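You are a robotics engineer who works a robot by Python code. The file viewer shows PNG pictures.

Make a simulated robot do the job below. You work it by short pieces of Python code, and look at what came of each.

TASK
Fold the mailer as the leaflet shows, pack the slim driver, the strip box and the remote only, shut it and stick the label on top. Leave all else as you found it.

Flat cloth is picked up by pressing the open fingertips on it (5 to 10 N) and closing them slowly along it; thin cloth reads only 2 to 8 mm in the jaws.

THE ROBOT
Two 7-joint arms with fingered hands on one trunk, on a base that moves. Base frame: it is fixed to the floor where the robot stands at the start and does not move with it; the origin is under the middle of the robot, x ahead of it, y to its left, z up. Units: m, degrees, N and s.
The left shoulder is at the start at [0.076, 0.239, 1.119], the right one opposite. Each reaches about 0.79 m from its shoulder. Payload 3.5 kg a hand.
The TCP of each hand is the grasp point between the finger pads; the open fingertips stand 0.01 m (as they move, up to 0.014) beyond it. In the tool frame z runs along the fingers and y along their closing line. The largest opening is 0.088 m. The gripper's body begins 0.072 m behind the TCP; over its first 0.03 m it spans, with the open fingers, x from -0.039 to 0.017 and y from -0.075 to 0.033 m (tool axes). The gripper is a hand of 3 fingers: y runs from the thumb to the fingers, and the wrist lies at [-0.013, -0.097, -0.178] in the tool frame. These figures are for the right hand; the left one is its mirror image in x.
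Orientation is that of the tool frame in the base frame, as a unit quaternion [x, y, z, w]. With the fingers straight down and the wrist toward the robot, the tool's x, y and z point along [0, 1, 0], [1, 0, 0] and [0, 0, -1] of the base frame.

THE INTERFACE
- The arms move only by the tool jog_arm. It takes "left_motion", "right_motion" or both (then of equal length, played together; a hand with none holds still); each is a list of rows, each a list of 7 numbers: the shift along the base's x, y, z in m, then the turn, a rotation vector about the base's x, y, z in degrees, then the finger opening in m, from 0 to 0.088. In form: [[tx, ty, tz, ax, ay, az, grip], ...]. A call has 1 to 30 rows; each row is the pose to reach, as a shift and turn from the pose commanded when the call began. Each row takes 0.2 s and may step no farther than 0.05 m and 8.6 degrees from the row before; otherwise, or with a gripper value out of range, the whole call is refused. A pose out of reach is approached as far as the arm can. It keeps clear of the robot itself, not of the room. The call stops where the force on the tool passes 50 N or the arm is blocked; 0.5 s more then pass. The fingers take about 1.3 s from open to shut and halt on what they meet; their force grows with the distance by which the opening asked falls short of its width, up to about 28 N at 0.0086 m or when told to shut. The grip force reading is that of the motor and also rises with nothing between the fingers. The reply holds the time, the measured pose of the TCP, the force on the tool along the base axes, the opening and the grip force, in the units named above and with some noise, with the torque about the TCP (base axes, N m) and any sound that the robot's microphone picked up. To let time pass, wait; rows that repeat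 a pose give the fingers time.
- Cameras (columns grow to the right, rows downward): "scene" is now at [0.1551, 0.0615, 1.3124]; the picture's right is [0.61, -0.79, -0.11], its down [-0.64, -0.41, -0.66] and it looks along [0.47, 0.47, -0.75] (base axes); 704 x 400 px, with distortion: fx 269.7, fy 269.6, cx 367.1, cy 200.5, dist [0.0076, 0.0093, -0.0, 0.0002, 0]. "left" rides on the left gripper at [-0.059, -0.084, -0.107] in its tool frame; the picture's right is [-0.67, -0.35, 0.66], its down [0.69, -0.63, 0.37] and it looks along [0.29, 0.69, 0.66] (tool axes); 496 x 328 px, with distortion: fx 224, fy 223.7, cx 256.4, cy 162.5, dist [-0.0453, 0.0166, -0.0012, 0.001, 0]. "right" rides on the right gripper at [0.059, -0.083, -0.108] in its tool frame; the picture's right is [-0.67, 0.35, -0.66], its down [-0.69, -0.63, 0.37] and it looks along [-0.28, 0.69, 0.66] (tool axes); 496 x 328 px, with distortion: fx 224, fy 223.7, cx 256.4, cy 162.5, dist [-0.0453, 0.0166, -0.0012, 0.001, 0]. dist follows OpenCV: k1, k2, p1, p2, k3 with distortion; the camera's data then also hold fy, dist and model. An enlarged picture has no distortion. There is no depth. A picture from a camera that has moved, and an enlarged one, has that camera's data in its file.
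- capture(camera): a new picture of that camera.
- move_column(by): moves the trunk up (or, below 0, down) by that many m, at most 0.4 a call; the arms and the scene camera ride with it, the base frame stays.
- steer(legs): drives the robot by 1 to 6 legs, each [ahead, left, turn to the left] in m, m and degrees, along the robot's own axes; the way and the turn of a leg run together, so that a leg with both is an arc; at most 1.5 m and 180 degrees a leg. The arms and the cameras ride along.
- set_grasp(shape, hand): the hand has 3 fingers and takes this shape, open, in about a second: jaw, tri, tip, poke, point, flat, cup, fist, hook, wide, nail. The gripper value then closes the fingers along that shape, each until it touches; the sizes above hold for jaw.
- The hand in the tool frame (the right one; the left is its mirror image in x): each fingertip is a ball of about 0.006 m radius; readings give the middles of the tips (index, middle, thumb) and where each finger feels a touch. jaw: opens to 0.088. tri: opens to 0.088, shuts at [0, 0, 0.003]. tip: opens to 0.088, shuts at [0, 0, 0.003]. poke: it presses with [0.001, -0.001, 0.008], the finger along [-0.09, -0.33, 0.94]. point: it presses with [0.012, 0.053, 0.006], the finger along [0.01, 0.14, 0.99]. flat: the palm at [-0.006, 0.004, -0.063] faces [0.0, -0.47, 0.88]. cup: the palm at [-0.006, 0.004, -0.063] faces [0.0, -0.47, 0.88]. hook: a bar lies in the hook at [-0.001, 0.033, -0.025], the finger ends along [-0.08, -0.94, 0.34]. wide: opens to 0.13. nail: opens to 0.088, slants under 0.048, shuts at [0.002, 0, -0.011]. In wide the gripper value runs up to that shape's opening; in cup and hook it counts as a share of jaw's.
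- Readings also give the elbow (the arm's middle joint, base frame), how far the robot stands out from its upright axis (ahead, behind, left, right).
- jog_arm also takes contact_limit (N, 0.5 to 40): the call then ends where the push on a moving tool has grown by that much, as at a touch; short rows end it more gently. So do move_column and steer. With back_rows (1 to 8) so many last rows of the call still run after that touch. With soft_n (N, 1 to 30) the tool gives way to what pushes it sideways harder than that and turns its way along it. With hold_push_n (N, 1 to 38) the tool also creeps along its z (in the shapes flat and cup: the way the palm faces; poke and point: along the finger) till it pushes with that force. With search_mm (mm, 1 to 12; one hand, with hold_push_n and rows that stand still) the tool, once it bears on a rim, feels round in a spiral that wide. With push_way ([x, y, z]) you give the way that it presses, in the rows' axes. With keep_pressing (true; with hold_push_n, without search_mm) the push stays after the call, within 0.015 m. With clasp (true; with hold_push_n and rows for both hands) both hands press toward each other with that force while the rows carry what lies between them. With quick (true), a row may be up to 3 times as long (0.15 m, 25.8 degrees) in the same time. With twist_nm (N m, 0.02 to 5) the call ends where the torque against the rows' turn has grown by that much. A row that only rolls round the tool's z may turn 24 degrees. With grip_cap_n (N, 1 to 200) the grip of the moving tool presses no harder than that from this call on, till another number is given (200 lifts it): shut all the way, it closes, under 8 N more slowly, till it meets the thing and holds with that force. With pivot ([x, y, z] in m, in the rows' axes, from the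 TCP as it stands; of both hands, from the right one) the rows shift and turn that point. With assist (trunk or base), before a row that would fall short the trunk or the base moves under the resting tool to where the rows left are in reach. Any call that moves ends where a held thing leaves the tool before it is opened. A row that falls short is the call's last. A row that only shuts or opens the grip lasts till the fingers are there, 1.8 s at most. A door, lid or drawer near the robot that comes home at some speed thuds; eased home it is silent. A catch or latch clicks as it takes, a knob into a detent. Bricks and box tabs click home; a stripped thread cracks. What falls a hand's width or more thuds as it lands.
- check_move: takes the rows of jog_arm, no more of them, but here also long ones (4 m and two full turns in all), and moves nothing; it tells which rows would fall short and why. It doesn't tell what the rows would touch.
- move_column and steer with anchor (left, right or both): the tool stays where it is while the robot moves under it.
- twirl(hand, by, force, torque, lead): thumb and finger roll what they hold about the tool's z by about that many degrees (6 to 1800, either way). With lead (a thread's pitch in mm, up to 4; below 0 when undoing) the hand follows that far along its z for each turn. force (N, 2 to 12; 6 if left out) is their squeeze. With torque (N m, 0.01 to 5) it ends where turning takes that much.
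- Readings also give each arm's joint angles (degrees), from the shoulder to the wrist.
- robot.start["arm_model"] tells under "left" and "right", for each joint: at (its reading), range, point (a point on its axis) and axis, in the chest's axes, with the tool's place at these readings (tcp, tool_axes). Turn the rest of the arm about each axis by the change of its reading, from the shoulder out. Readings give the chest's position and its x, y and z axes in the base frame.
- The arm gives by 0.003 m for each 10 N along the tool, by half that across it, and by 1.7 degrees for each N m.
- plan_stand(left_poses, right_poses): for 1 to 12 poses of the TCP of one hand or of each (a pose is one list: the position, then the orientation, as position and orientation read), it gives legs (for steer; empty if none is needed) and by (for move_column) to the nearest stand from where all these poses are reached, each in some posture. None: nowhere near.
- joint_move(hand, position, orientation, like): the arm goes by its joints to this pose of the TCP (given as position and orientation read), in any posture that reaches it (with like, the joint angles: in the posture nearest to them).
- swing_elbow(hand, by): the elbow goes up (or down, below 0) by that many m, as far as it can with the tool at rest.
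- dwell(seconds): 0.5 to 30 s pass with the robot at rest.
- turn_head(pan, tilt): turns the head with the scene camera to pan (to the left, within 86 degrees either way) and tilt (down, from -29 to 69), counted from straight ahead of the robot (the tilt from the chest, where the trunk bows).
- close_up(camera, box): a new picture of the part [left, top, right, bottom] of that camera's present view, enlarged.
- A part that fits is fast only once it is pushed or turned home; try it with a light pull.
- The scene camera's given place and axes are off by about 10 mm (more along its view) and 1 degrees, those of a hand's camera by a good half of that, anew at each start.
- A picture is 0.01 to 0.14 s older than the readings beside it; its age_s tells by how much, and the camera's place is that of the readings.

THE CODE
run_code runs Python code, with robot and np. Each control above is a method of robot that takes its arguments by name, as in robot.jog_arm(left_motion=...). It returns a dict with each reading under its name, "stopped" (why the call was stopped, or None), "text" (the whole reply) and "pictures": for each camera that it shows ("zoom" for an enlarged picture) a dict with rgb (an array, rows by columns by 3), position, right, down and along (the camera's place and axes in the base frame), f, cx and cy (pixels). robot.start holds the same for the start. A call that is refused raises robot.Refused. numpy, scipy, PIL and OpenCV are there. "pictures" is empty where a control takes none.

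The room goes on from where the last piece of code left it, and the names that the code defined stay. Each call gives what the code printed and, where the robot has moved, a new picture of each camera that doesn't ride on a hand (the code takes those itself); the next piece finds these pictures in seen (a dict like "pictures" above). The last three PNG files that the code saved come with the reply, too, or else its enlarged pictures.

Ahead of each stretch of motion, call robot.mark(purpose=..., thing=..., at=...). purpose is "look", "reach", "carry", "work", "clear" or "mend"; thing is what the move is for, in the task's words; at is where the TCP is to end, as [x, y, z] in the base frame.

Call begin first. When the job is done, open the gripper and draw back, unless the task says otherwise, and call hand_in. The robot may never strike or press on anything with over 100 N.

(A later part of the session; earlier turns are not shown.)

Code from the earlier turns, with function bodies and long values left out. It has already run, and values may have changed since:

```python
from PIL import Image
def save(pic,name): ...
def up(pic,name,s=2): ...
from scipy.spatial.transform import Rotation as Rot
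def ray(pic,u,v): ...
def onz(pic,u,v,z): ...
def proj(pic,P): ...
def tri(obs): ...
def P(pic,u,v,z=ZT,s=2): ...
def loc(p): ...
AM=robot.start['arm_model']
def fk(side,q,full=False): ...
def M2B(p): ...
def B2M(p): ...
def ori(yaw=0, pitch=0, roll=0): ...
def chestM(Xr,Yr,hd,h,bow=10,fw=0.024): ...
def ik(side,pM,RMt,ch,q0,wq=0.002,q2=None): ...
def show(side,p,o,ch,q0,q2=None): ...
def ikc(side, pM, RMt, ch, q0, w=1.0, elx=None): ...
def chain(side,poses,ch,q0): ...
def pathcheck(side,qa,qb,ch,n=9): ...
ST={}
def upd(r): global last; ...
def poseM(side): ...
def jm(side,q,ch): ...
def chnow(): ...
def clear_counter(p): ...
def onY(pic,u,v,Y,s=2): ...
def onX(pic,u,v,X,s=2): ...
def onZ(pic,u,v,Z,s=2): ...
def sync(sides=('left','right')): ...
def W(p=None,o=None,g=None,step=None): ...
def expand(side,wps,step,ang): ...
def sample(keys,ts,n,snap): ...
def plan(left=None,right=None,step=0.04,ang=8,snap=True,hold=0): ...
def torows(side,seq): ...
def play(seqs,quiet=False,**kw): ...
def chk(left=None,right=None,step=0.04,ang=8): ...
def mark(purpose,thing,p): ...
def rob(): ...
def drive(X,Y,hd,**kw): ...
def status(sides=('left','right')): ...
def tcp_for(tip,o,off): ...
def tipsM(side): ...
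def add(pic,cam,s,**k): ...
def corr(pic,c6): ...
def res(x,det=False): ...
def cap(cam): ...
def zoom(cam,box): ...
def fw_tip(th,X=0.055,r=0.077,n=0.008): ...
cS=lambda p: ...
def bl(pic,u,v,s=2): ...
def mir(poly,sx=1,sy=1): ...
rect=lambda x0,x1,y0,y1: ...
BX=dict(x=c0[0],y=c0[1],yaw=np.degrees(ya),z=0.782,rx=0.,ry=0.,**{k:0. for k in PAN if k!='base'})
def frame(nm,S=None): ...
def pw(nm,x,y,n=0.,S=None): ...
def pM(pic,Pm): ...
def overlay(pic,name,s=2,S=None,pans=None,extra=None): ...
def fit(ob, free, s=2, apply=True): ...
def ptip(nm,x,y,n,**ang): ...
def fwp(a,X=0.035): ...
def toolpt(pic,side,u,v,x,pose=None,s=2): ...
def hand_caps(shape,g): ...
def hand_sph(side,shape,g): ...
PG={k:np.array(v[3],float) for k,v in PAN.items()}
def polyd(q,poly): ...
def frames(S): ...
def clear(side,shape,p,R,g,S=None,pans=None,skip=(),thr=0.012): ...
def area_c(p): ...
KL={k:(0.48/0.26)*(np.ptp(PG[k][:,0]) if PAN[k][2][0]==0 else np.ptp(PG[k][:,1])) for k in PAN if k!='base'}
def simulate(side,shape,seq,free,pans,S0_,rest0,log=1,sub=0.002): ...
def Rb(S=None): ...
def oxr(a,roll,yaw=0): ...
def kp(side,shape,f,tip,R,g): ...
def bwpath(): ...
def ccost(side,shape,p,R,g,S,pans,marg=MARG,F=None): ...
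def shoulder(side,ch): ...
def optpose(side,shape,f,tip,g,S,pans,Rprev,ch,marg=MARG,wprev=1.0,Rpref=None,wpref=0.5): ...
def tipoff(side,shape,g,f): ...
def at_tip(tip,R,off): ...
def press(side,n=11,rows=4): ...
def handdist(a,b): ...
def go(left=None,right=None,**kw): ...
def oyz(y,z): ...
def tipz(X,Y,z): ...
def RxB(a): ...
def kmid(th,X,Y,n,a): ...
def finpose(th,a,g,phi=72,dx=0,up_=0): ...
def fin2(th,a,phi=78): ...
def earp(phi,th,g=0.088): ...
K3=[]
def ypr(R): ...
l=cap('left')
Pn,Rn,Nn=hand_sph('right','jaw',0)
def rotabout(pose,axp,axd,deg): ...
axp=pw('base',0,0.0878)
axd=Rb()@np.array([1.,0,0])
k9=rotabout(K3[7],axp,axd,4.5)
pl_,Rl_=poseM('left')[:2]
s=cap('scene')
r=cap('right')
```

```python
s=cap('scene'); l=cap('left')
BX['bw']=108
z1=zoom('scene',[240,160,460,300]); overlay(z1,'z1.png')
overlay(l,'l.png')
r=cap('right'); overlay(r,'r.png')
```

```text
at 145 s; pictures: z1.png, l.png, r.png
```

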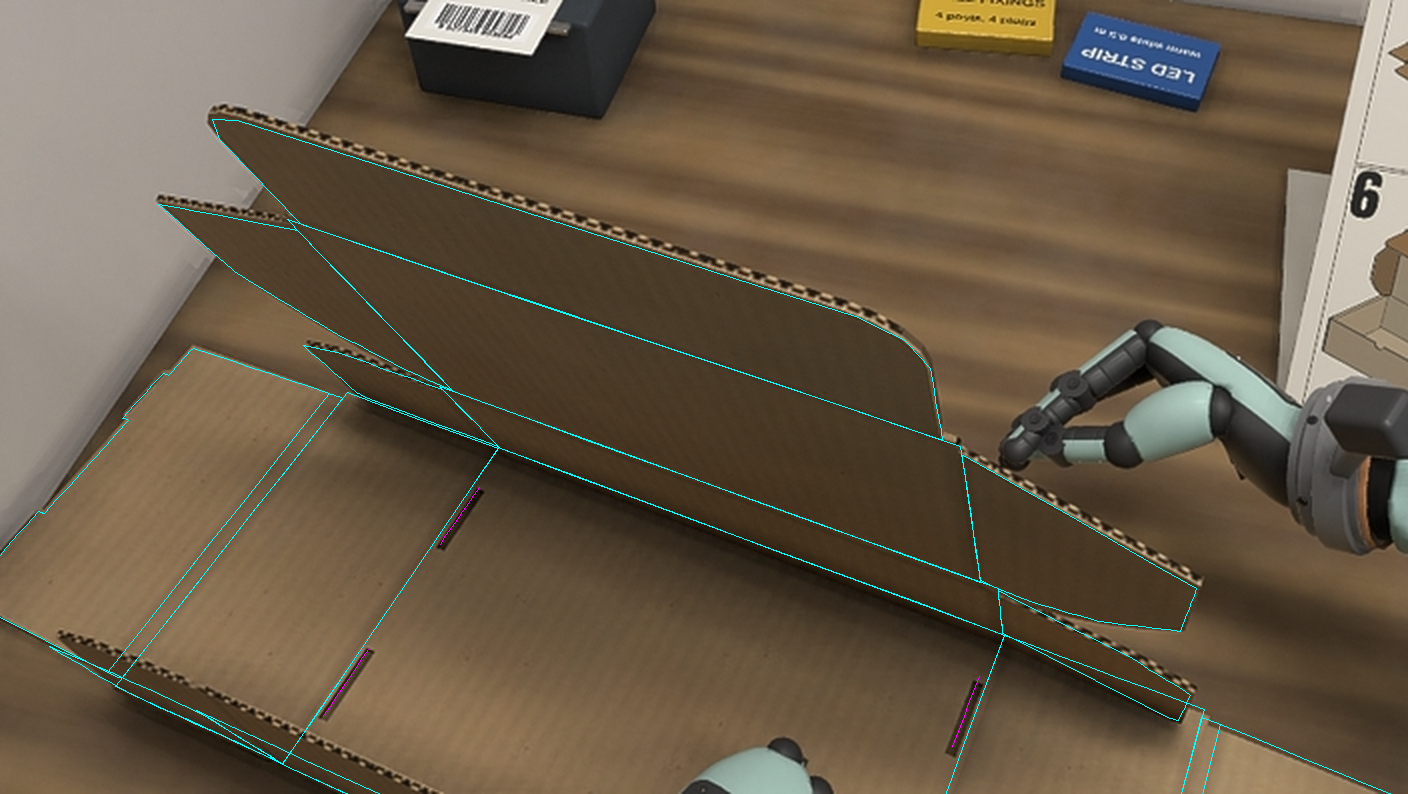

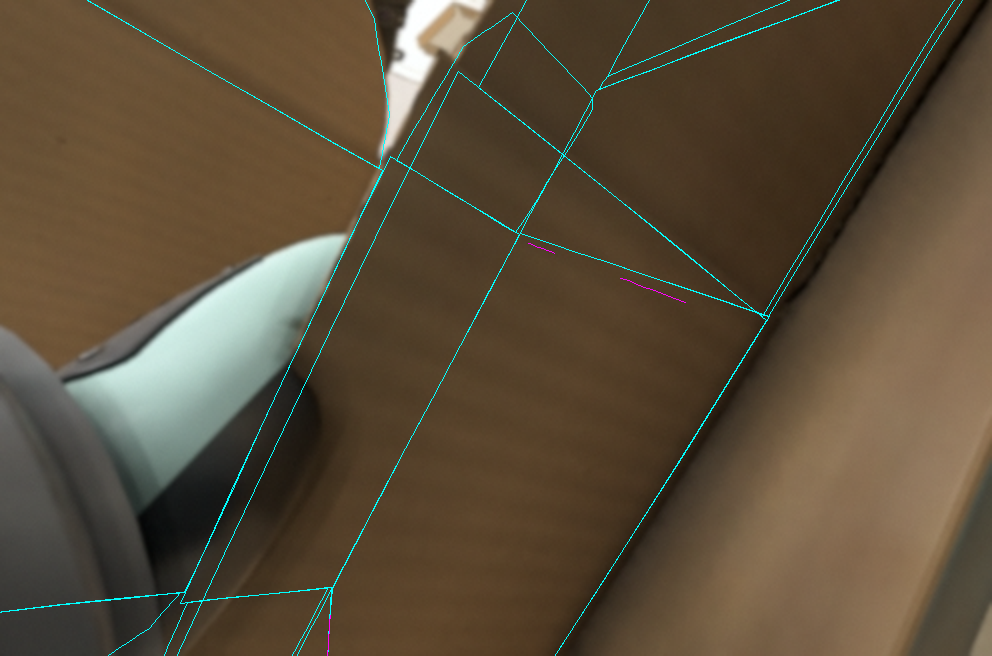

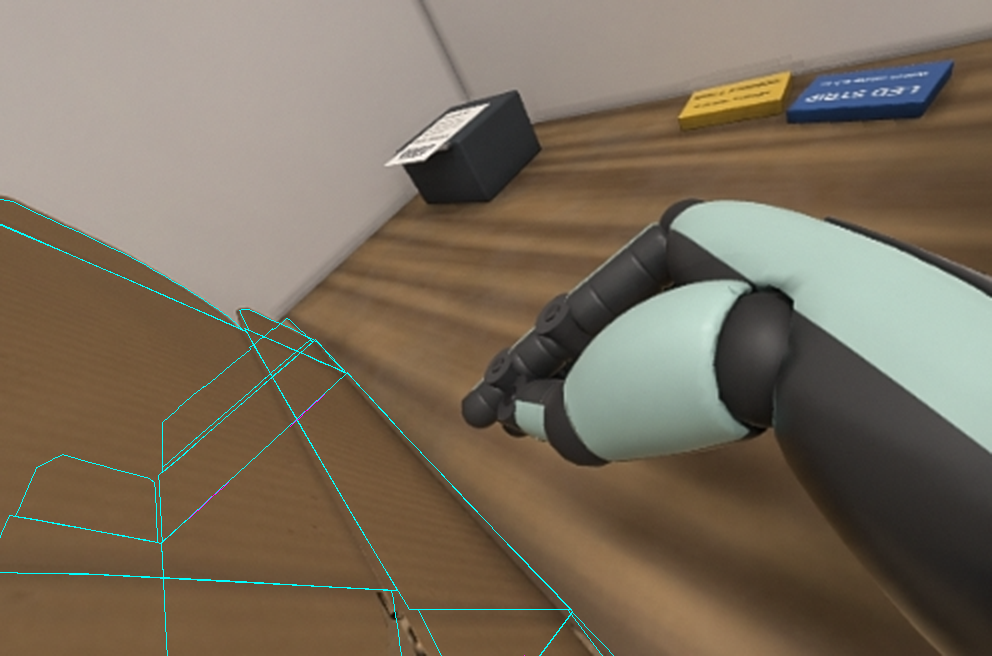

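```python
BX['bw']=107.3; BX['eBR']=5; BX['fw']=83
za=zoom('scene',[380,340,560,400]); Image.fromarray(za['rgb']).save('za.png')
zb=zoom('scene',[180,290,360,400]); Image.fromarray(zb['rgb']).save('zb.png')
zc=zoom('scene',[470,250,590,350]); Image.fromarray(zc['rgb']).save('zc.png')
```

```text
at 145 s; pictures: za.png, zb.png, zc.png
```

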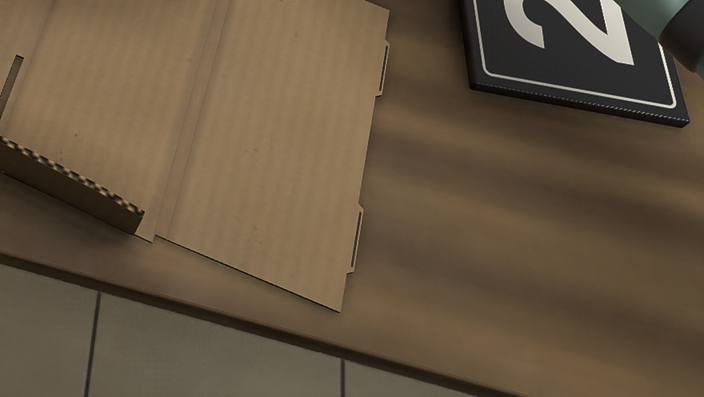

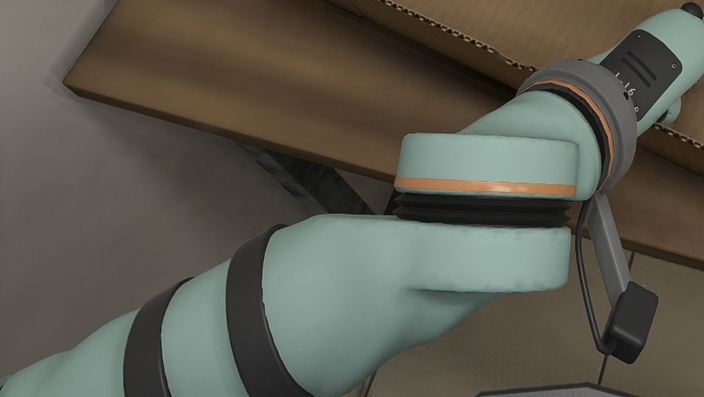

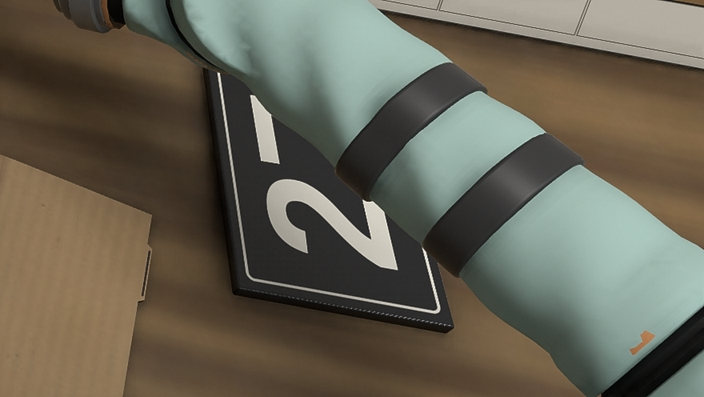

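```python
for u,v in [(0,251),(250,315),(540,397)]: print('edge',onZ(za,u,v,0.78,1).round(3))
for u,v in [(63,82),(230,130),(660,247)]: print('edge',onZ(zb,u,v,0.78,1).round(3))
for u,v in [(232,294),(446,333),(203,70)]: print('plate bottom',onZ(zc,u,v,0.78,1).round(3))
for u,v in [(238,288),(453,327)]: print('plate top .795',onZ(zc,u,v,0.795,1).round(3),onZ(zc,u,v,0.79,1).round(3))
for u,v in [(985,527),(1078,540)]: print('plate back',onZ(s,u,v,0.792,2).round(3))
```

```text
edge [ 0.097 -0.148  0.78 ]
edge [ 0.222 -0.148  0.78 ]
edge [ 0.355 -0.152  0.78 ]
edge [-0.349 -0.138  0.78 ]
edge [-0.228 -0.141  0.78 ]
edge [ 0.046 -0.146  0.78 ]
plate bottom [ 0.337 -0.014  0.78 ]
plate bottom [ 0.447 -0.011  0.78 ]
plate bottom [0.334 0.127 0.78 ]
plate top .795 [ 0.335 -0.017  0.795] [ 0.337 -0.014  0.79 ]
plate top .795 [ 0.443 -0.013  0.795] [ 0.446 -0.011  0.79 ]
plate back [0.332 0.131 0.792]
plate back [0.441 0.136 0.792]
at 145 s; pictures: none, as the robot has not moved
```

```python
print(ST['trunk travel left (down, up)'], ST['stands out'], ST['robot x, y, heading'])
ch=chnow(); print(ch[0], shoulder('left',ch), shoulder('right',ch))
def Bp(x,y,h,S=None): return pw('base',x,y,h,S)
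def RbS(S): return Rot.from_euler('z',S['yaw'],degrees=True).as_matrix()
def ob(yaw,pitch,roll,S=None): return RbS(S or BX)@ori(yaw,pitch,roll)
FING=('ttip','thumb','itip','index','mid','mtip')
def touch(side,shape,g,R,panel,xy,sgn,S,f='c',gap=0.,parts=FING):
    F=frames(S); Rp,tp=F[panel]; Pn,Rn,Nn=hand_sph(side,shape,g); m=np.isin(Nn,parts)
    it=Pn[Nn=='itip'][0]; mt=Pn[Nn=='mtip'][-1]; tt=Pn[Nn=='ttip'][0]
    off={'c':(it+mt+tt)/3,'f':(it+mt)/2,'t':tt,'i':it}[f]
    n=Rp[:,2]*sgn; p0=Rp@np.array([xy[0],xy[1],0.])+tp-R@off
    d=0.05
    for _ in range(60):
        Pw=Pn[m]@R.T+p0+n*d; e=(polyd((Pw-tp)@Rp,PG[panel])-Rn[m]-.0015).min()-gap
        if e<2e-5: break
        d-=e*0.9
    return (p0+n*d,R,g)
def tedge(X): return -0.145-0.02*X
def rep(side,shape,seq,Ss=None,thr=0.005,q0=None,ch=None,skip=()):
    q=np.array(ST[side+'_joint angles']) if q0 is None else q0; ch=ch or chnow()
    for i,(p,R,g) in enumerate(seq):
        S=BX if Ss is None else Ss[i]
        q,e,er,el,wr=ikc(side,p,R,ch,q)
        c=clear(side,shape,p,R,g,S,thr=thr,skip=skip)
        print(i,p.round(3),'g%.3f'%g,q.round().astype(int),('ERR%.3f'%e if e>0.002 else ''),'el',el.round(2),' '.join('%s/%s:%.1f'%(k[0],k[1],v) for k,v in c.items()))
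    return q
def WS(seq): return [W(*k) for k in seq]
def toB(p,S=None):
    R,t=frame('base',S); return R.T@(np.array(p)-t)
print(toB(poseM('right')[0]),toB(poseM('left')[0]))
```

```text
[-0.281, 0.173] [0.561, 0.248, 0.434, 0.419] [0.2409, 0.134, 25.5]
[ 0.1308 -0.4094  1.2064] [-0.1094 -0.3705  1.2032] [ 0.3706 -0.3686  1.2031]
[0.1188 0.1185 0.0978] [ 0.072  -0.0438  0.0111]
at 145 s; pictures: none, as the robot has not moved
```

```python
RA=ob(8,-5,62)
S1=dict(BX); 
def tipat(side,shape,f,xyh,R,g,S=None): return kp(side,shape,f,Bp(*xyh,S),R,g)
p0,R0=poseM('right')[:2]
A=[(Bp(0.175,0.112,0.125),RA,0.02),(Bp(0.222,0.095,0.15),RA,0.06),tipat('right','jaw','t',(0.226,0.008,0.165),RA,0.088),tipat('right','jaw','t',(0.188,0.008,0.165),RA,0.088)]
Ss=[S1]*4
for b in (107,97,86):
    S=dict(BX,bw=b); A.append(touch('right','jaw',0.088,RA,'wR',(0.188,0.265),+1,S,'t',parts=('ttip','thumb'))); Ss.append(S)
q=rep('right','jaw',A,Ss,thr=0.012)
# ear
B=[];Sb=[]
for e,o,g in [(3,(8,-5,62),0.07),(25,(8,-5,62),0.06),(50,(10,-5,60),0.04),(75,(14,-3,58),0.02),(100,(20,0,55),0.0),(118,(25,3,52),0),(134,(28,5,50),0)]:
    S=dict(BX,bw=88,eBR=e); B.append(touch('right','jaw',g,ob(*o),'eBR',(0.192,0.13),-1,S,'f',parts=('itip','index','mid','mtip'))); Sb.append(S)
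q=rep('right','jaw',B,Sb,thr=0.012,q0=q)
for k in B: print(toB(k[0]).round(3))
```

```text
0 [0.164 0.081 0.907] g0.020 [ 24  30 -31 100  66 -40  63]  el [ 0.5  -0.24  0.96] 
1 [0.207 0.055 0.932] g0.060 [ 16  31 -21 110  73 -51  61]  el [ 0.51 -0.28  0.95] 
2 [0.196 0.019 0.946] g0.088 [ 12  30 -20 119  67 -55  68]  el [ 0.51 -0.3   0.94] 
3 [0.159 0.027 0.946] g0.088 [ 16  28 -26 117  59 -53  75]  el [ 0.5  -0.28  0.94] thumb/wR:4.7 ttip/wR:6.1
4 [0.158 0.033 0.944] g0.088 [ 17  28 -27 115  60 -52  75]  el [ 0.5  -0.27  0.94] thumb/wR:0.0 ttip/wR:1.3
5 [0.164 0.064 0.955] g0.088 [ 22  29 -26 110  64 -52  73]  el [ 0.5  -0.25  0.96] thumb/wR:0.0 ttip/wR:1.0
6 [0.171 0.099 0.959] g0.088 [ 28  30 -26 103  70 -50  69]  el [ 0.5  -0.22  0.97] thumb/wR:0.0 ttip/wR:0.7
0 [0.181 0.02  0.829] g0.070 [ 13  33 -36 100  67 -27  49]  el [ 0.52 -0.3   0.95] mid/eBR:10.2 itip/eBR:0.0 mtip/eBR:1.7 index/eBR:8.4
1 [0.174 0.003 0.829] g0.060 [ 11  32 -36 103  62 -27  52]  el [ 0.52 -0.31  0.94] itip/eBR:0.0 mtip/eBR:4.0
2 [ 0.159 -0.007  0.83 ] g0.040 [ 11  31 -38 104  57 -31  57]  el [ 0.51 -0.31  0.94] itip/eBR:0.0 mtip/eBR:6.3
3 [ 0.135 -0.01   0.83 ] g0.020 [ 14  29 -41 104  52 -32  61]  el [ 0.5  -0.29  0.94] itip/eBR:0.0 mtip/eBR:7.5 ttip/eBR:8.7 index/eBR:10.0
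4 [ 0.106 -0.     0.83 ] g0.000 [ 20  28 -45 101  49 -33  64]  el [ 0.49 -0.26  0.94] mid/eBR:9.3 itip/eBR:0.0 mtip/eBR:6.9 ttip/eBR:8.4 index/eBR:2.0
5 [0.092 0.003 0.83 ] g0.000 [ 23  27 -48  99  47 -34  64]  el [ 0.48 -0.25  0.95] index/wR:12.0 palm/wR:11.8 mid/eBR:5.7 itip/eBR:3.3 mtip/eBR:8.6 index/eBR:0.0
6 [0.082 0.005 0.829] g0.000 [ 26  26 -50  98  45 -34  65]  el [ 0.47 -0.24  0.95] palm/wR:10.9 mid/eBR:2.9 itip/eBR:8.7 mtip/eBR:11.4 index/eBR:0.0
[0.203 0.056 0.047]
[0.2   0.038 0.047]
[0.186 0.025 0.048]
[0.163 0.018 0.048]
[0.133 0.022 0.048]
[0.119 0.022 0.048]
[0.108 0.023 0.047]
at 145 s; pictures: none, as the robot has not moved
```

```python
def chup(dz):
    c,R=chnow(); bow=np.degrees(np.arcsin(-R[2,0])); 
    return c,R,bow
print(chup(0))
```

```text
(array([ 0.1308, -0.4094,  1.2064]), array([[-0.0041, -1.    , -0.    ],
       [ 0.9967, -0.0041,  0.0811],
       [-0.0811,  0.0003,  0.9967]]), np.float64(4.651796560691626))
at 145 s; pictures: none, as the robot has not moved
```

```python
ch2=chestM(0.127,-0.403,0,0.15,bow=0.5,fw=-0.025)
q=rep('right','jaw',A[1:2]+A[3:4]+A[-1:]+B[::2],[Ss[1],Ss[3],Ss[-1]]+Sb[::2],ch=ch2)
C=[];Sc=[]
for e,o,g in [(0,(50,25,20),0.0),(25,(50,25,20),0.0),(50,(55,25,20),0.0),(75,(58,25,20),0.0),(100,(60,25,20),0.0),(118,(60,25,20),0),(134,(60,25,20),0)]:
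    S=dict(BX,bw=88,eBR=90,fw=89,eFR=e); C.append(touch('right','jaw',g,ob(*o),'eFR',(0.19,-0.14),-1,S,'c')); Sc.append(S)
q=rep('right','jaw',C,Sc,thr=0.008,q0=q,ch=ch2)
for o,xy in [((-15,0,0),(-0.03,0.0)),((-20,5,5),(-0.02,0.01)),((-15,8,10),(-0.02,0.015))]:
    rep('left','jaw',[(Bp(*xy,0.0105),ob(*o),0)],[dict(BX,bw=88,fw=90)],thr=0.015,ch=ch2,skip=('itip','ttip','mtip'))
```

```text
0 [0.207 0.055 0.932] g0.060 [ 15  31 -28  95  81 -38  43]  el [ 0.51 -0.29  1.02] 
1 [0.159 0.027 0.946] g0.088 [ 15  30 -35 103  62 -36  62]  el [ 0.5  -0.29  1.02] thumb/wR:4.7
2 [0.171 0.099 0.959] g0.088 [ 26  30 -35  89  77 -35  52]  el [ 0.49 -0.23  1.04] thumb/wR:0.0 ttip/wR:0.7
3 [0.181 0.02  0.829] g0.070 [ 10  23 -33  80  93 -28  12]  el [ 0.47 -0.31  1.  ] itip/eBR:0.0 mtip/eBR:1.7
4 [ 0.159 -0.007  0.83 ] g0.040 [ 22  36 -61  86  60  -4  53]  el [ 0.52 -0.26  1.04] itip/eBR:0.0
5 [ 0.106 -0.     0.83 ] g0.000 [ 24  27 -59  82  58 -13  50]  el [ 0.47 -0.25  1.02] itip/eBR:0.0 index/eBR:2.0
6 [0.082 0.005 0.829] g0.000 [ 28  24 -61  80  52 -15  52]  el [ 0.46 -0.23  1.03] mid/eBR:2.9 index/eBR:0.0
0 [ 0.136 -0.155  0.836] g0.000 [ -4  34 -56 114  -2 -24  54]  el [ 0.52 -0.4   1.01] mid/eFR:0.0
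1 [ 0.149 -0.123  0.837] g0.000 [ -2  34 -52 111  10 -23  44]  el [ 0.52 -0.38  1.01] mid/eFR:0.0 mtip/eFR:5.5 index/eFR:5.3
2 [ 0.144 -0.089  0.837] g0.000 [  4  32 -50 106  35 -22  21]  el [ 0.51 -0.35  1.01] mid/eFR:0.0 itip/eFR:4.4 mtip/eFR:3.2 index/eFR:0.7
3 [ 0.127 -0.064  0.838] g0.000 [ 11  31 -52 100  44 -22  15]  el [ 0.5  -0.31  1.01] mid/eFR:4.3 itip/eFR:1.8 mtip/eFR:5.9 index/eFR:0.0
4 [ 0.1   -0.051  0.838] g0.000 [ 18  28 -57  96  43 -21  19]  el [ 0.48 -0.28  1.01] itip/eFR:0.6 index/eFR:0.0 mid/eBR:6.1
5 [ 0.08  -0.049  0.838] g0.000 [ 20  26 -60  94  34 -20  29]  el [ 0.47 -0.27  1.01] itip/eFR:0.0 index/eFR:1.1
6 [ 0.063 -0.053  0.838] g0.000 [ 22  24 -62  93  27 -21  37]  el [ 0.46 -0.26  1.01] itip/eFR:0.0 ttip/eFR:5.7 index/eFR:3.2
0 [-0.058  0.009  0.792] g0.000 [ 10  32 -33  96  41 -57  26]  el [-0.26 -0.32  1.02] mid/base:11.2 index/base:11.2 mid/table:14.2 index/table:14.2
0 [-0.047  0.017  0.792] g0.000 [  9  32 -36  95  34 -50  21]  el [-0.25 -0.32  1.02] mid/base:13.5 index/base:12.2 cam/fw:14.1 wrist/fw:13.8
0 [-0.046  0.022  0.792] g0.000 [  9  31 -39  96  18 -50  35]  el [-0.25 -0.32  1.01] index/base:12.5 cam/fw:5.2 wrist/fw:7.5
at 145 s; pictures: none, as the robot has not moved
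```

```python
mark('reach','mailer lid',poseM('right')[0]+[0,0,0.09])
r=upd(robot.move_column(by=0.09,anchor='left')); sync(); status()
print(chup(0), ST['trunk travel left (down, up)'])
s=cap('scene'); overlay(s,'s.png')
```

```text
t 146.8 stopped: None
left p [ 0.0341 -0.0534  0.7928] ypr [-26.1  14.1   9.4] F [-3.3  0.3 23.2] w 0.0 gf 28.0 el [-0.21 -0.37  1.01] q [  0  24 -48 100 -10 -46  49]
right p [0.1076 0.0965 0.9683] ypr [  1.8 -17.3  66.4] F [-0.4 -0.2  1. ] w 0.0 gf 28.2 el [ 0.44 -0.19  1.08] q [ 36  20 -36  68 108 -48  26]
  > left_touch: [-, -, [-0.0081, -0.0309, -0.0761]]
(array([ 0.1295, -0.4285,  1.2969]), array([[-0.004 , -1.    , -0.0001],
       [ 0.9998, -0.0041,  0.0194],
       [-0.0194,  0.    ,  0.9998]]), np.float64(1.1116078574461843)) [-0.371, 0.083]
at 147 s; pictures: scene, s.png
```

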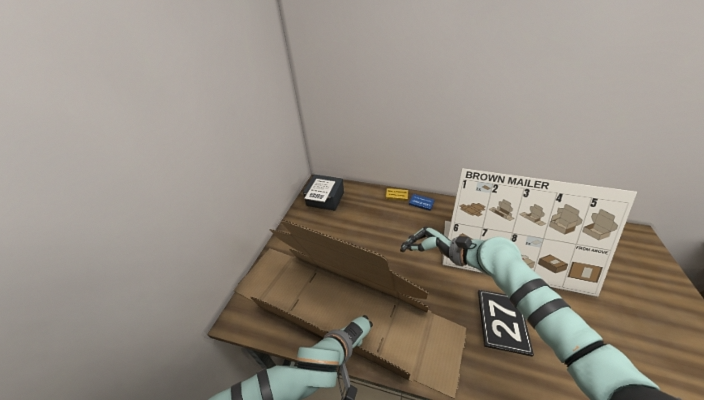

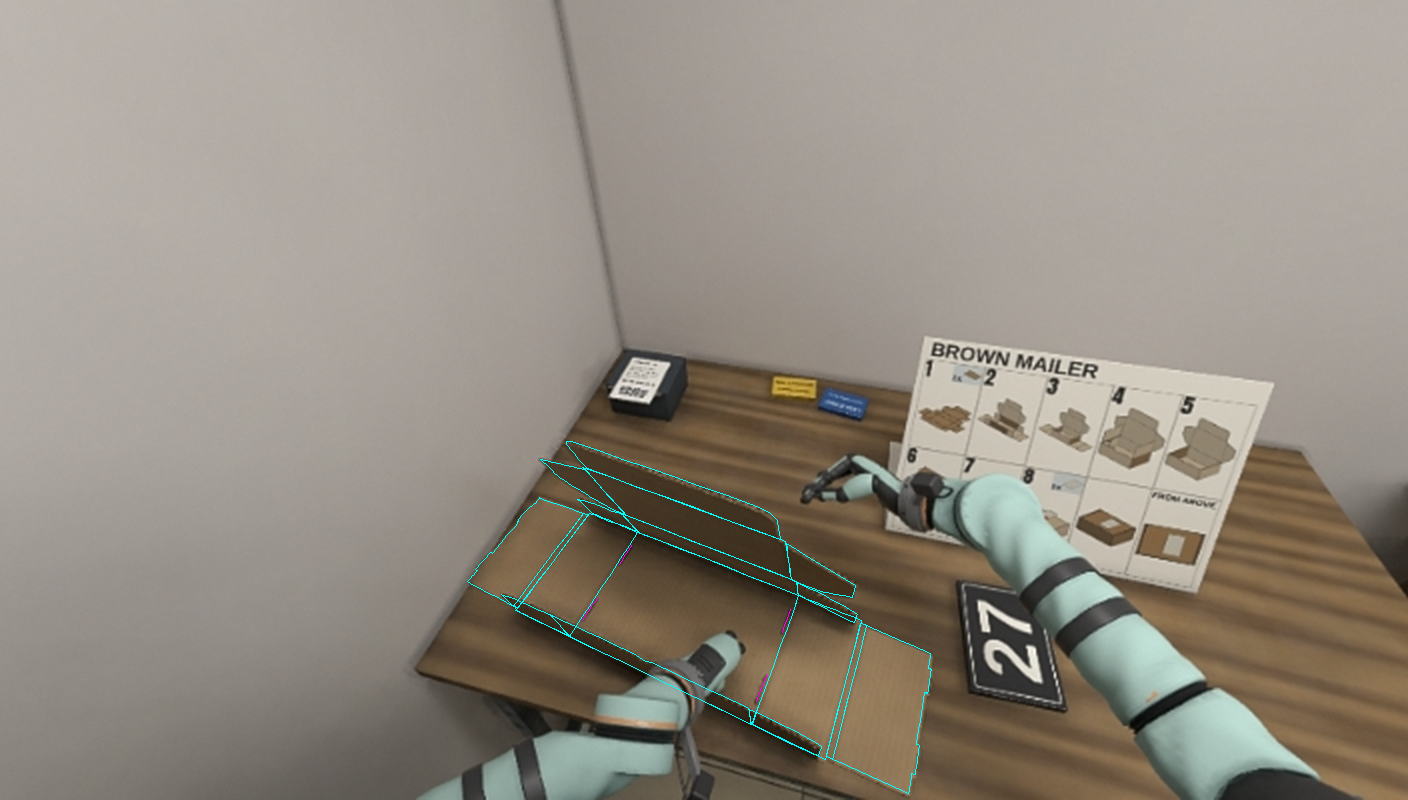

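```python
RA=ob(5,-5,55)
A=[(Bp(0.215,0.10,0.18),RA,0.05),tipat('right','jaw','t',(0.226,0.012,0.17),RA,0.088),tipat('right','jaw','t',(0.188,0.006,0.165),RA,0.088)]
Ss=[dict(BX)]*3
for b in (104,95,85):
    S=dict(BX,bw=b); A.append(touch('right','jaw',0.088,RA,'wR',(0.188,0.265),+1,S,'t',parts=('ttip','thumb'))); Ss.append(S)
q=rep('right','jaw',A,Ss,thr=0.012)
B=[];Sb=[]
for e,o,g in [(3,(0,-8,42),0.07),(25,(0,-8,42),0.06),(50,(5,-8,42),0.04),(75,(12,-5,42),0.02),(100,(22,0,42),0.0),(118,(30,3,40),0),(134,(38,8,38),0)]:
    S=dict(BX,bw=88,eBR=e); B.append(touch('right','jaw',g,ob(*o),'eBR',(0.192,0.13),-1,S,'f',parts=('itip','index','mid','mtip'))); Sb.append(S)
q=rep('right','jaw',B,Sb,thr=0.012,q0=q)
sq=plan(right=WS(A))['right']
for i,k in enumerate(sq): print(i,clear('right','jaw',*k,thr=0.008))
chk(right=WS(A+B))
```

```text
0 [0.201 0.061 0.962] g0.050 [ 17  30 -29  99  62 -44  62]  el [ 0.5  -0.28  1.05] 
1 [0.199 0.023 0.951] g0.088 [ 10  30 -29 106  58 -44  64]  el [ 0.51 -0.31  1.04] 
2 [0.161 0.024 0.946] g0.088 [ 14  28 -35 104  48 -42  72]  el [ 0.49 -0.3   1.03] thumb/wR:5.8 ttip/wR:7.9
3 [0.162 0.041 0.948] g0.088 [ 17  28 -35 100  51 -41  71]  el [ 0.49 -0.28  1.04] thumb/wR:0.0 ttip/wR:1.9
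4 [0.168 0.07  0.956] g0.088 [ 21  29 -35  96  56 -40  68]  el [ 0.49 -0.26  1.05] thumb/wR:0.0 ttip/wR:1.5
5 [0.174 0.102 0.959] g0.088 [ 27  29 -37  89  62 -38  64]  el [ 0.49 -0.23  1.07] thumb/wR:0.0 ttip/wR:0.8
0 [0.175 0.02  0.832] g0.070 [ 15  24 -42  88  34 -38  76]  el [ 0.47 -0.29  1.03] mid/eBR:8.1 itip/eBR:0.0 mtip/eBR:0.9 index/eBR:7.2
1 [0.169 0.004 0.832] g0.060 [ 12  24 -42  91  31 -40  78]  el [ 0.47 -0.31  1.02] itip/eBR:0.0 mtip/eBR:4.7 index/eBR:10.7
2 [ 0.157 -0.007  0.832] g0.040 [ 14  25 -45  91  36 -38  73]  el [ 0.48 -0.3   1.03] itip/eBR:0.0 mtip/eBR:8.7 index/eBR:11.9
3 [ 0.135 -0.009  0.831] g0.020 [ 17  25 -50  89  36 -35  70]  el [ 0.47 -0.28  1.03] itip/eBR:0.0 mtip/eBR:10.5 ttip/eBR:8.9 index/eBR:7.9
4 [ 0.107 -0.001  0.83 ] g0.000 [ 24  24 -56  82  40 -27  63]  el [ 0.46 -0.25  1.04] mid/eBR:9.4 itip/eBR:0.1 mtip/eBR:8.9 ttip/eBR:9.5 index/eBR:0.0
5 [ 0.096 -0.001  0.83 ] g0.000 [ 28  24 -60  80  47 -24  54]  el [ 0.46 -0.23  1.05] palm/wR:11.1 mid/eBR:6.3 itip/eBR:6.3 index/eBR:0.0
6 [0.084 0.003 0.829] g0.000 [ 31  23 -63  77  51 -19  44]  el [ 0.45 -0.22  1.06] mid/wR:10.4 palm/wR:8.0 mid/eBR:1.5 itip/eBR:10.9 index/eBR:0.0
0 {}
1 {}
2 {}
3 {}
4 {}
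5 {('thumb', 'wR'): 5.8, ('ttip', 'wR'): 7.9}
6 {('thumb', 'wR'): -6.5, ('ttip', 'wR'): -7.5}
7 {}
8 {}
every row is in reach
right fingertips at the last pose, as now bent (base frame): [[0.582, 0.344, 0.832], [0.597, 0.347, 0.821], [0.595, 0.349, 0.83]]
at 147 s; pictures: scene
```

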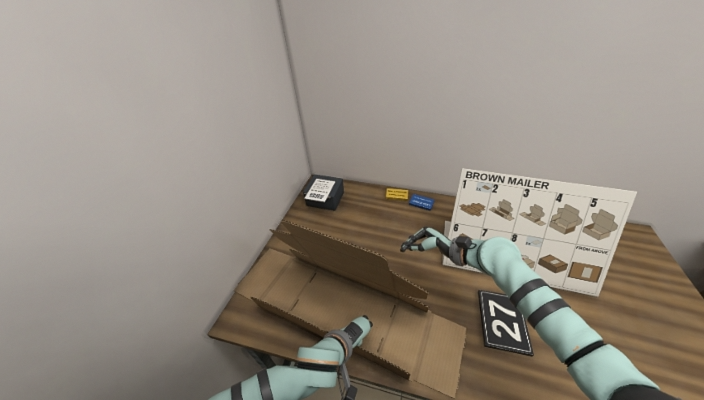

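```python
mark('work','mailer back wall (set upright)',A[-1][0])
w=WS(A); w[0]['g']=0.07
for k in w[2:]: k['step']=0.017
go(right=w,step=0.028,snap=False)
BX['bw']=86
s=cap('scene'); z1=zoom('scene',[240,190,480,400]); overlay(z1,'z1.png')
r=cap('right'); overlay(r,'r.png')
```

```text
t 149.8 stopped: None
right p [0.1734 0.1022 0.9602] ypr [-6.8 -6.2 54.9] F [-0.1  0.2  1.1] w 0.0836 gf 0.2 el [ 0.49 -0.23  1.06] q [ 27  29 -36  90  62 -39  64]
  > left_touch: [-, -, [-0.0083, -0.031, -0.0763]]
at 150 s; pictures: scene, z1.png, r.png
```

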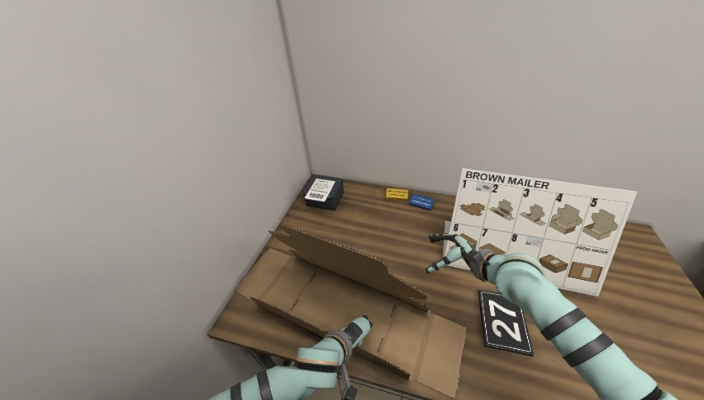

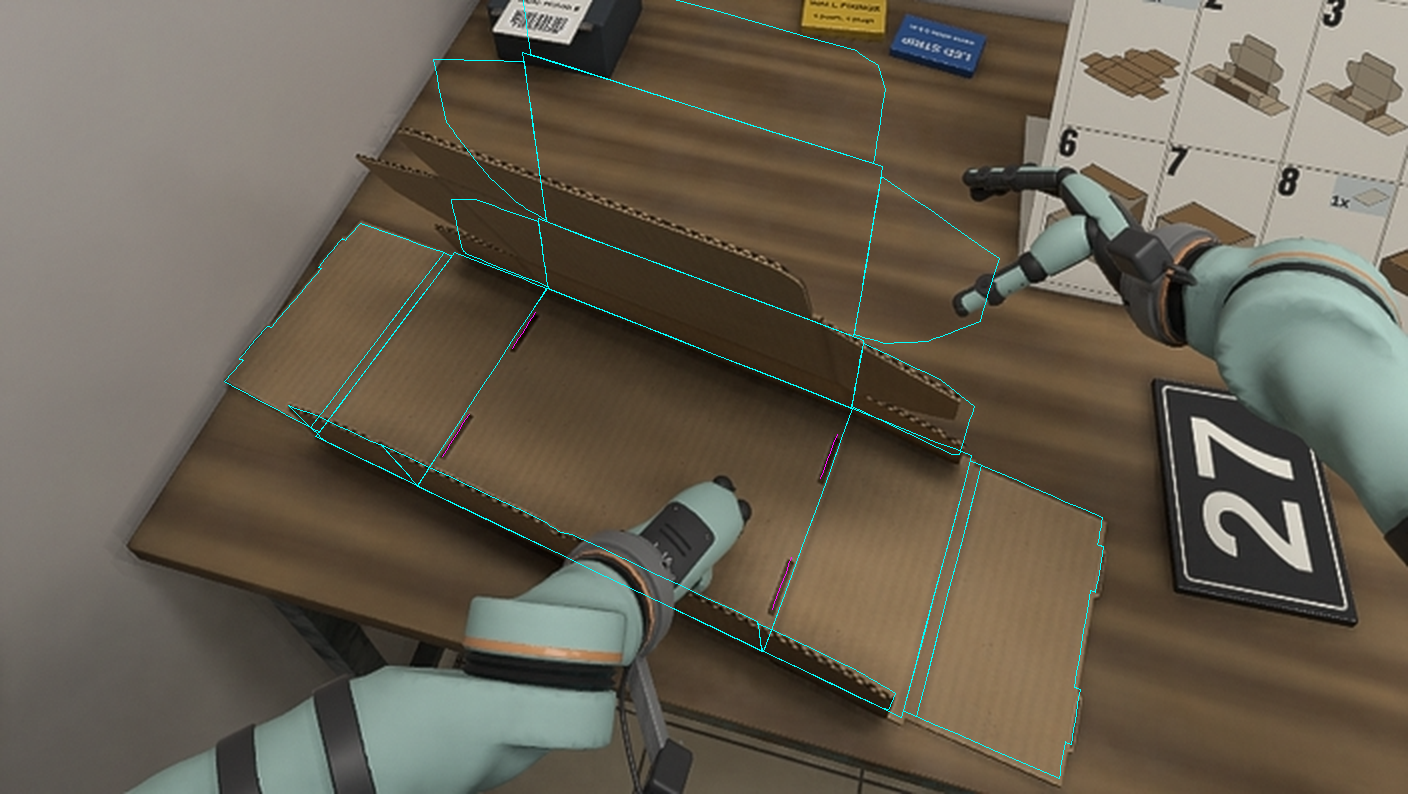

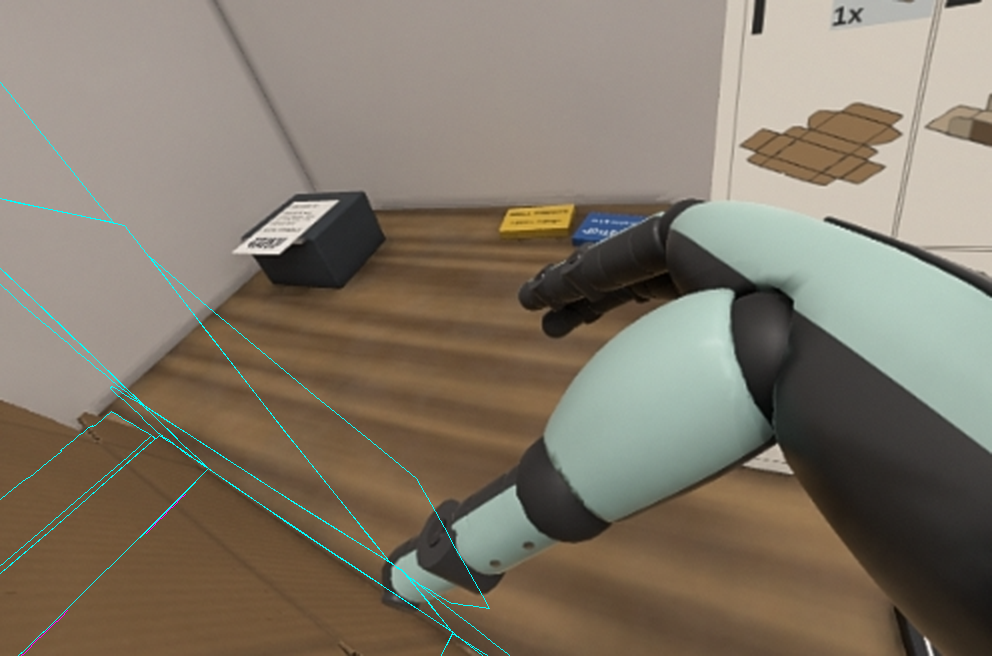

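```python
BX['bw']=109.3; BX['wR']=5
overlay(z1,'z0.png')
A2=[tipat('right','jaw','t',(0.222,0.075,0.172),RA,0.088),tipat('right','jaw','t',(0.226,0.0,0.17),RA,0.088),tipat('right','jaw','t',(0.186,-0.003,0.165),RA,0.088)]
for i,k in enumerate(plan(right=WS(A2),step=0.01)['right']): print(i,clear('right','jaw',*k,thr=0.012),end=';')
mark('mend','mailer back wall (set upright)',A2[-1][0])
go(right=WS(A2),step=0.022)
z1=zoom('scene',[240,190,480,400]); overlay(z1,'z1.png')
r=cap('right'); overlay(r,'r.png')
```

```text
0 {};1 {};2 {};3 {};4 {};5 {};6 {};7 {};8 {};9 {};10 {};11 {};12 {};13 {};14 {};15 {('thumb', 'wR'): 11.5};16 {('thumb', 'wR'): 7.3, ('ttip', 'wR'): 11.2};t 152.0 stopped: None
right p [0.1562 0.0153 0.9472] ypr [-6.8 -5.9 54.8] F [ 0.5  1.3 -1. ] w 0.0836 gf 0.1 el [ 0.48 -0.3   1.03] q [ 12  26 -34 106  47 -44  73]
  > left_touch: [-, -, [-0.0083, -0.0306, -0.0766]]
at 152 s; pictures: scene, z0.png, z1.png, r.png
```

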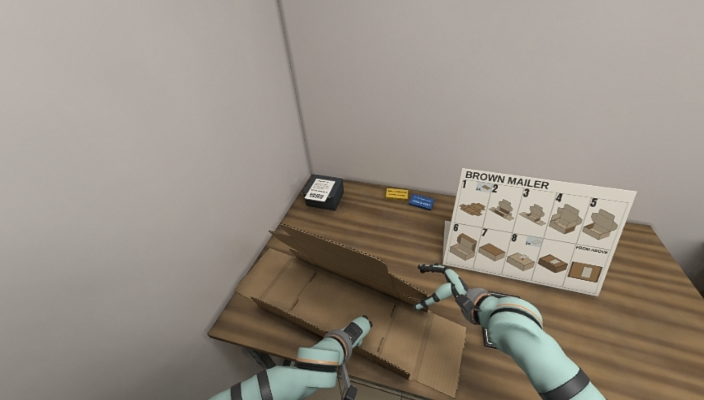

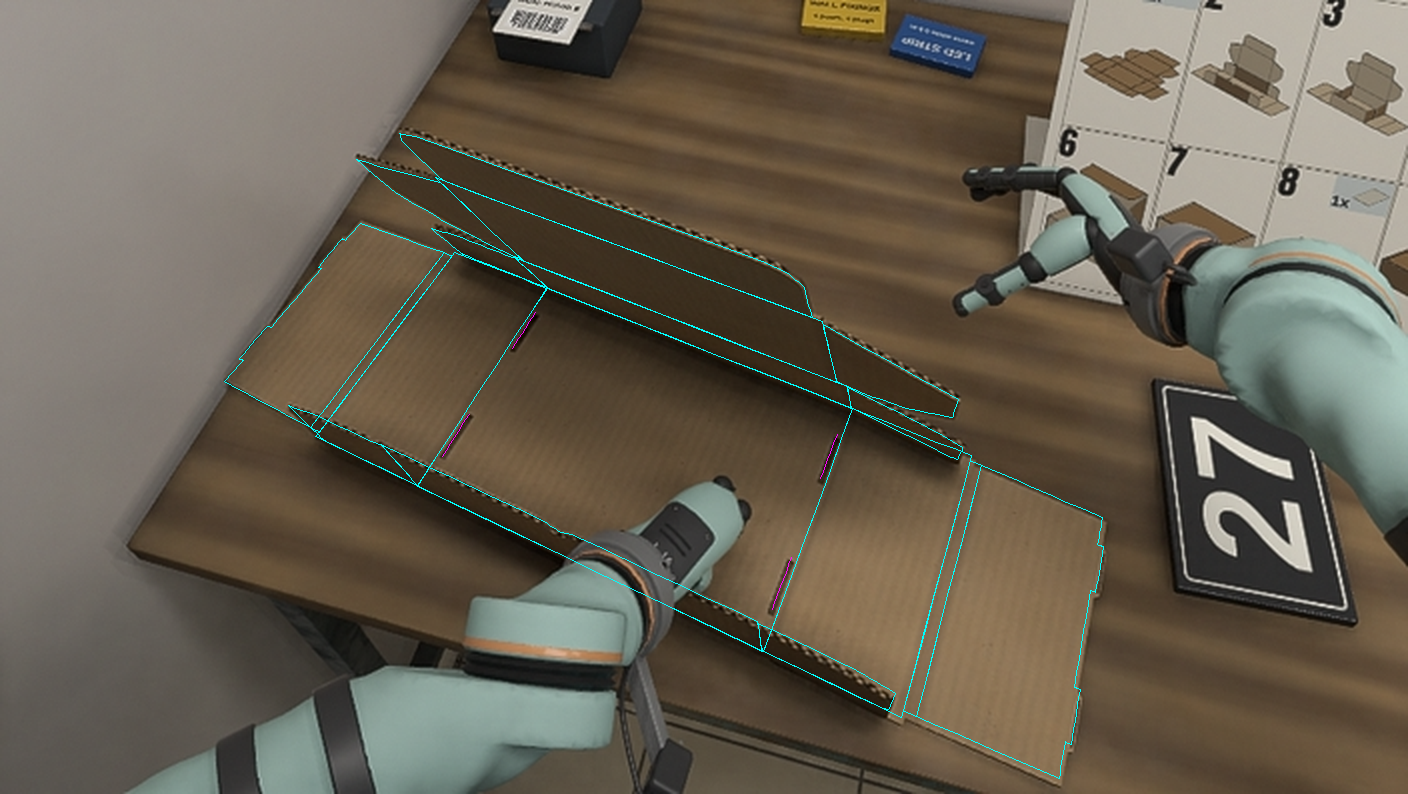

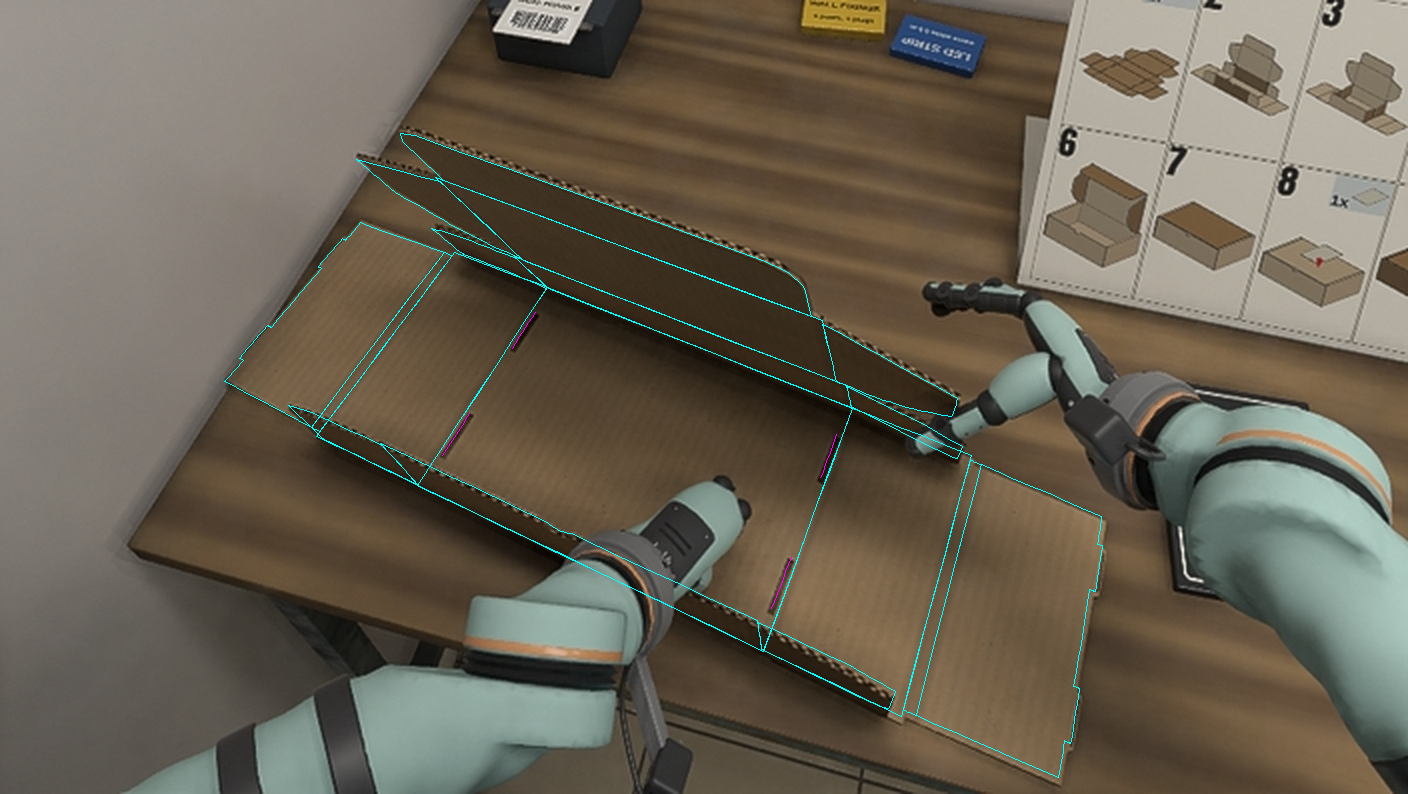

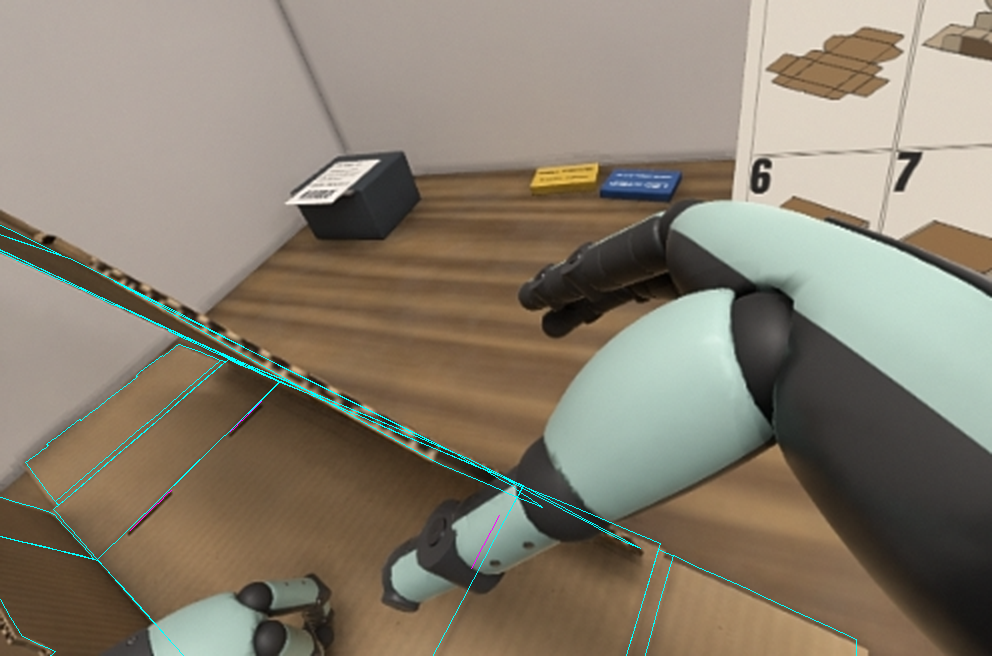

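```python
A3=[]
for b in (106,96,86):
    S=dict(BX,bw=b,wR=3); A3.append(touch('right','jaw',0.086,RA,'wR',(0.179,0.262),+1,S,'t',parts=('ttip','thumb')))
A3=[(p,R,0.088) for p,R,g in A3]
mark('work','mailer back wall (set upright)',A3[-1][0])
go(right=WS(A3),step=0.015)
BX['bw']=86; BX['wR']=3
z1=zoom('scene',[240,170,480,400]); overlay(z1,'z1.png')
r=cap('right'); overlay(r,'r.png')
```

```text
t 154.0 stopped: None
right p [0.1663 0.1005 0.9571] ypr [-6.9 -6.2 54.8] F [ 0.1  0.2 -0.1] w 0.0836 gf 0.0 el [ 0.48 -0.23  1.06] q [ 26  28 -35  90  60 -40  65]
  > left_touch: [-, -, [-0.0082, -0.0314, -0.0749]]
  > right_touch: [-, -, [0.0044, -0.0319, -0.0325]]
at 154 s; pictures: scene, z1.png, r.png
```

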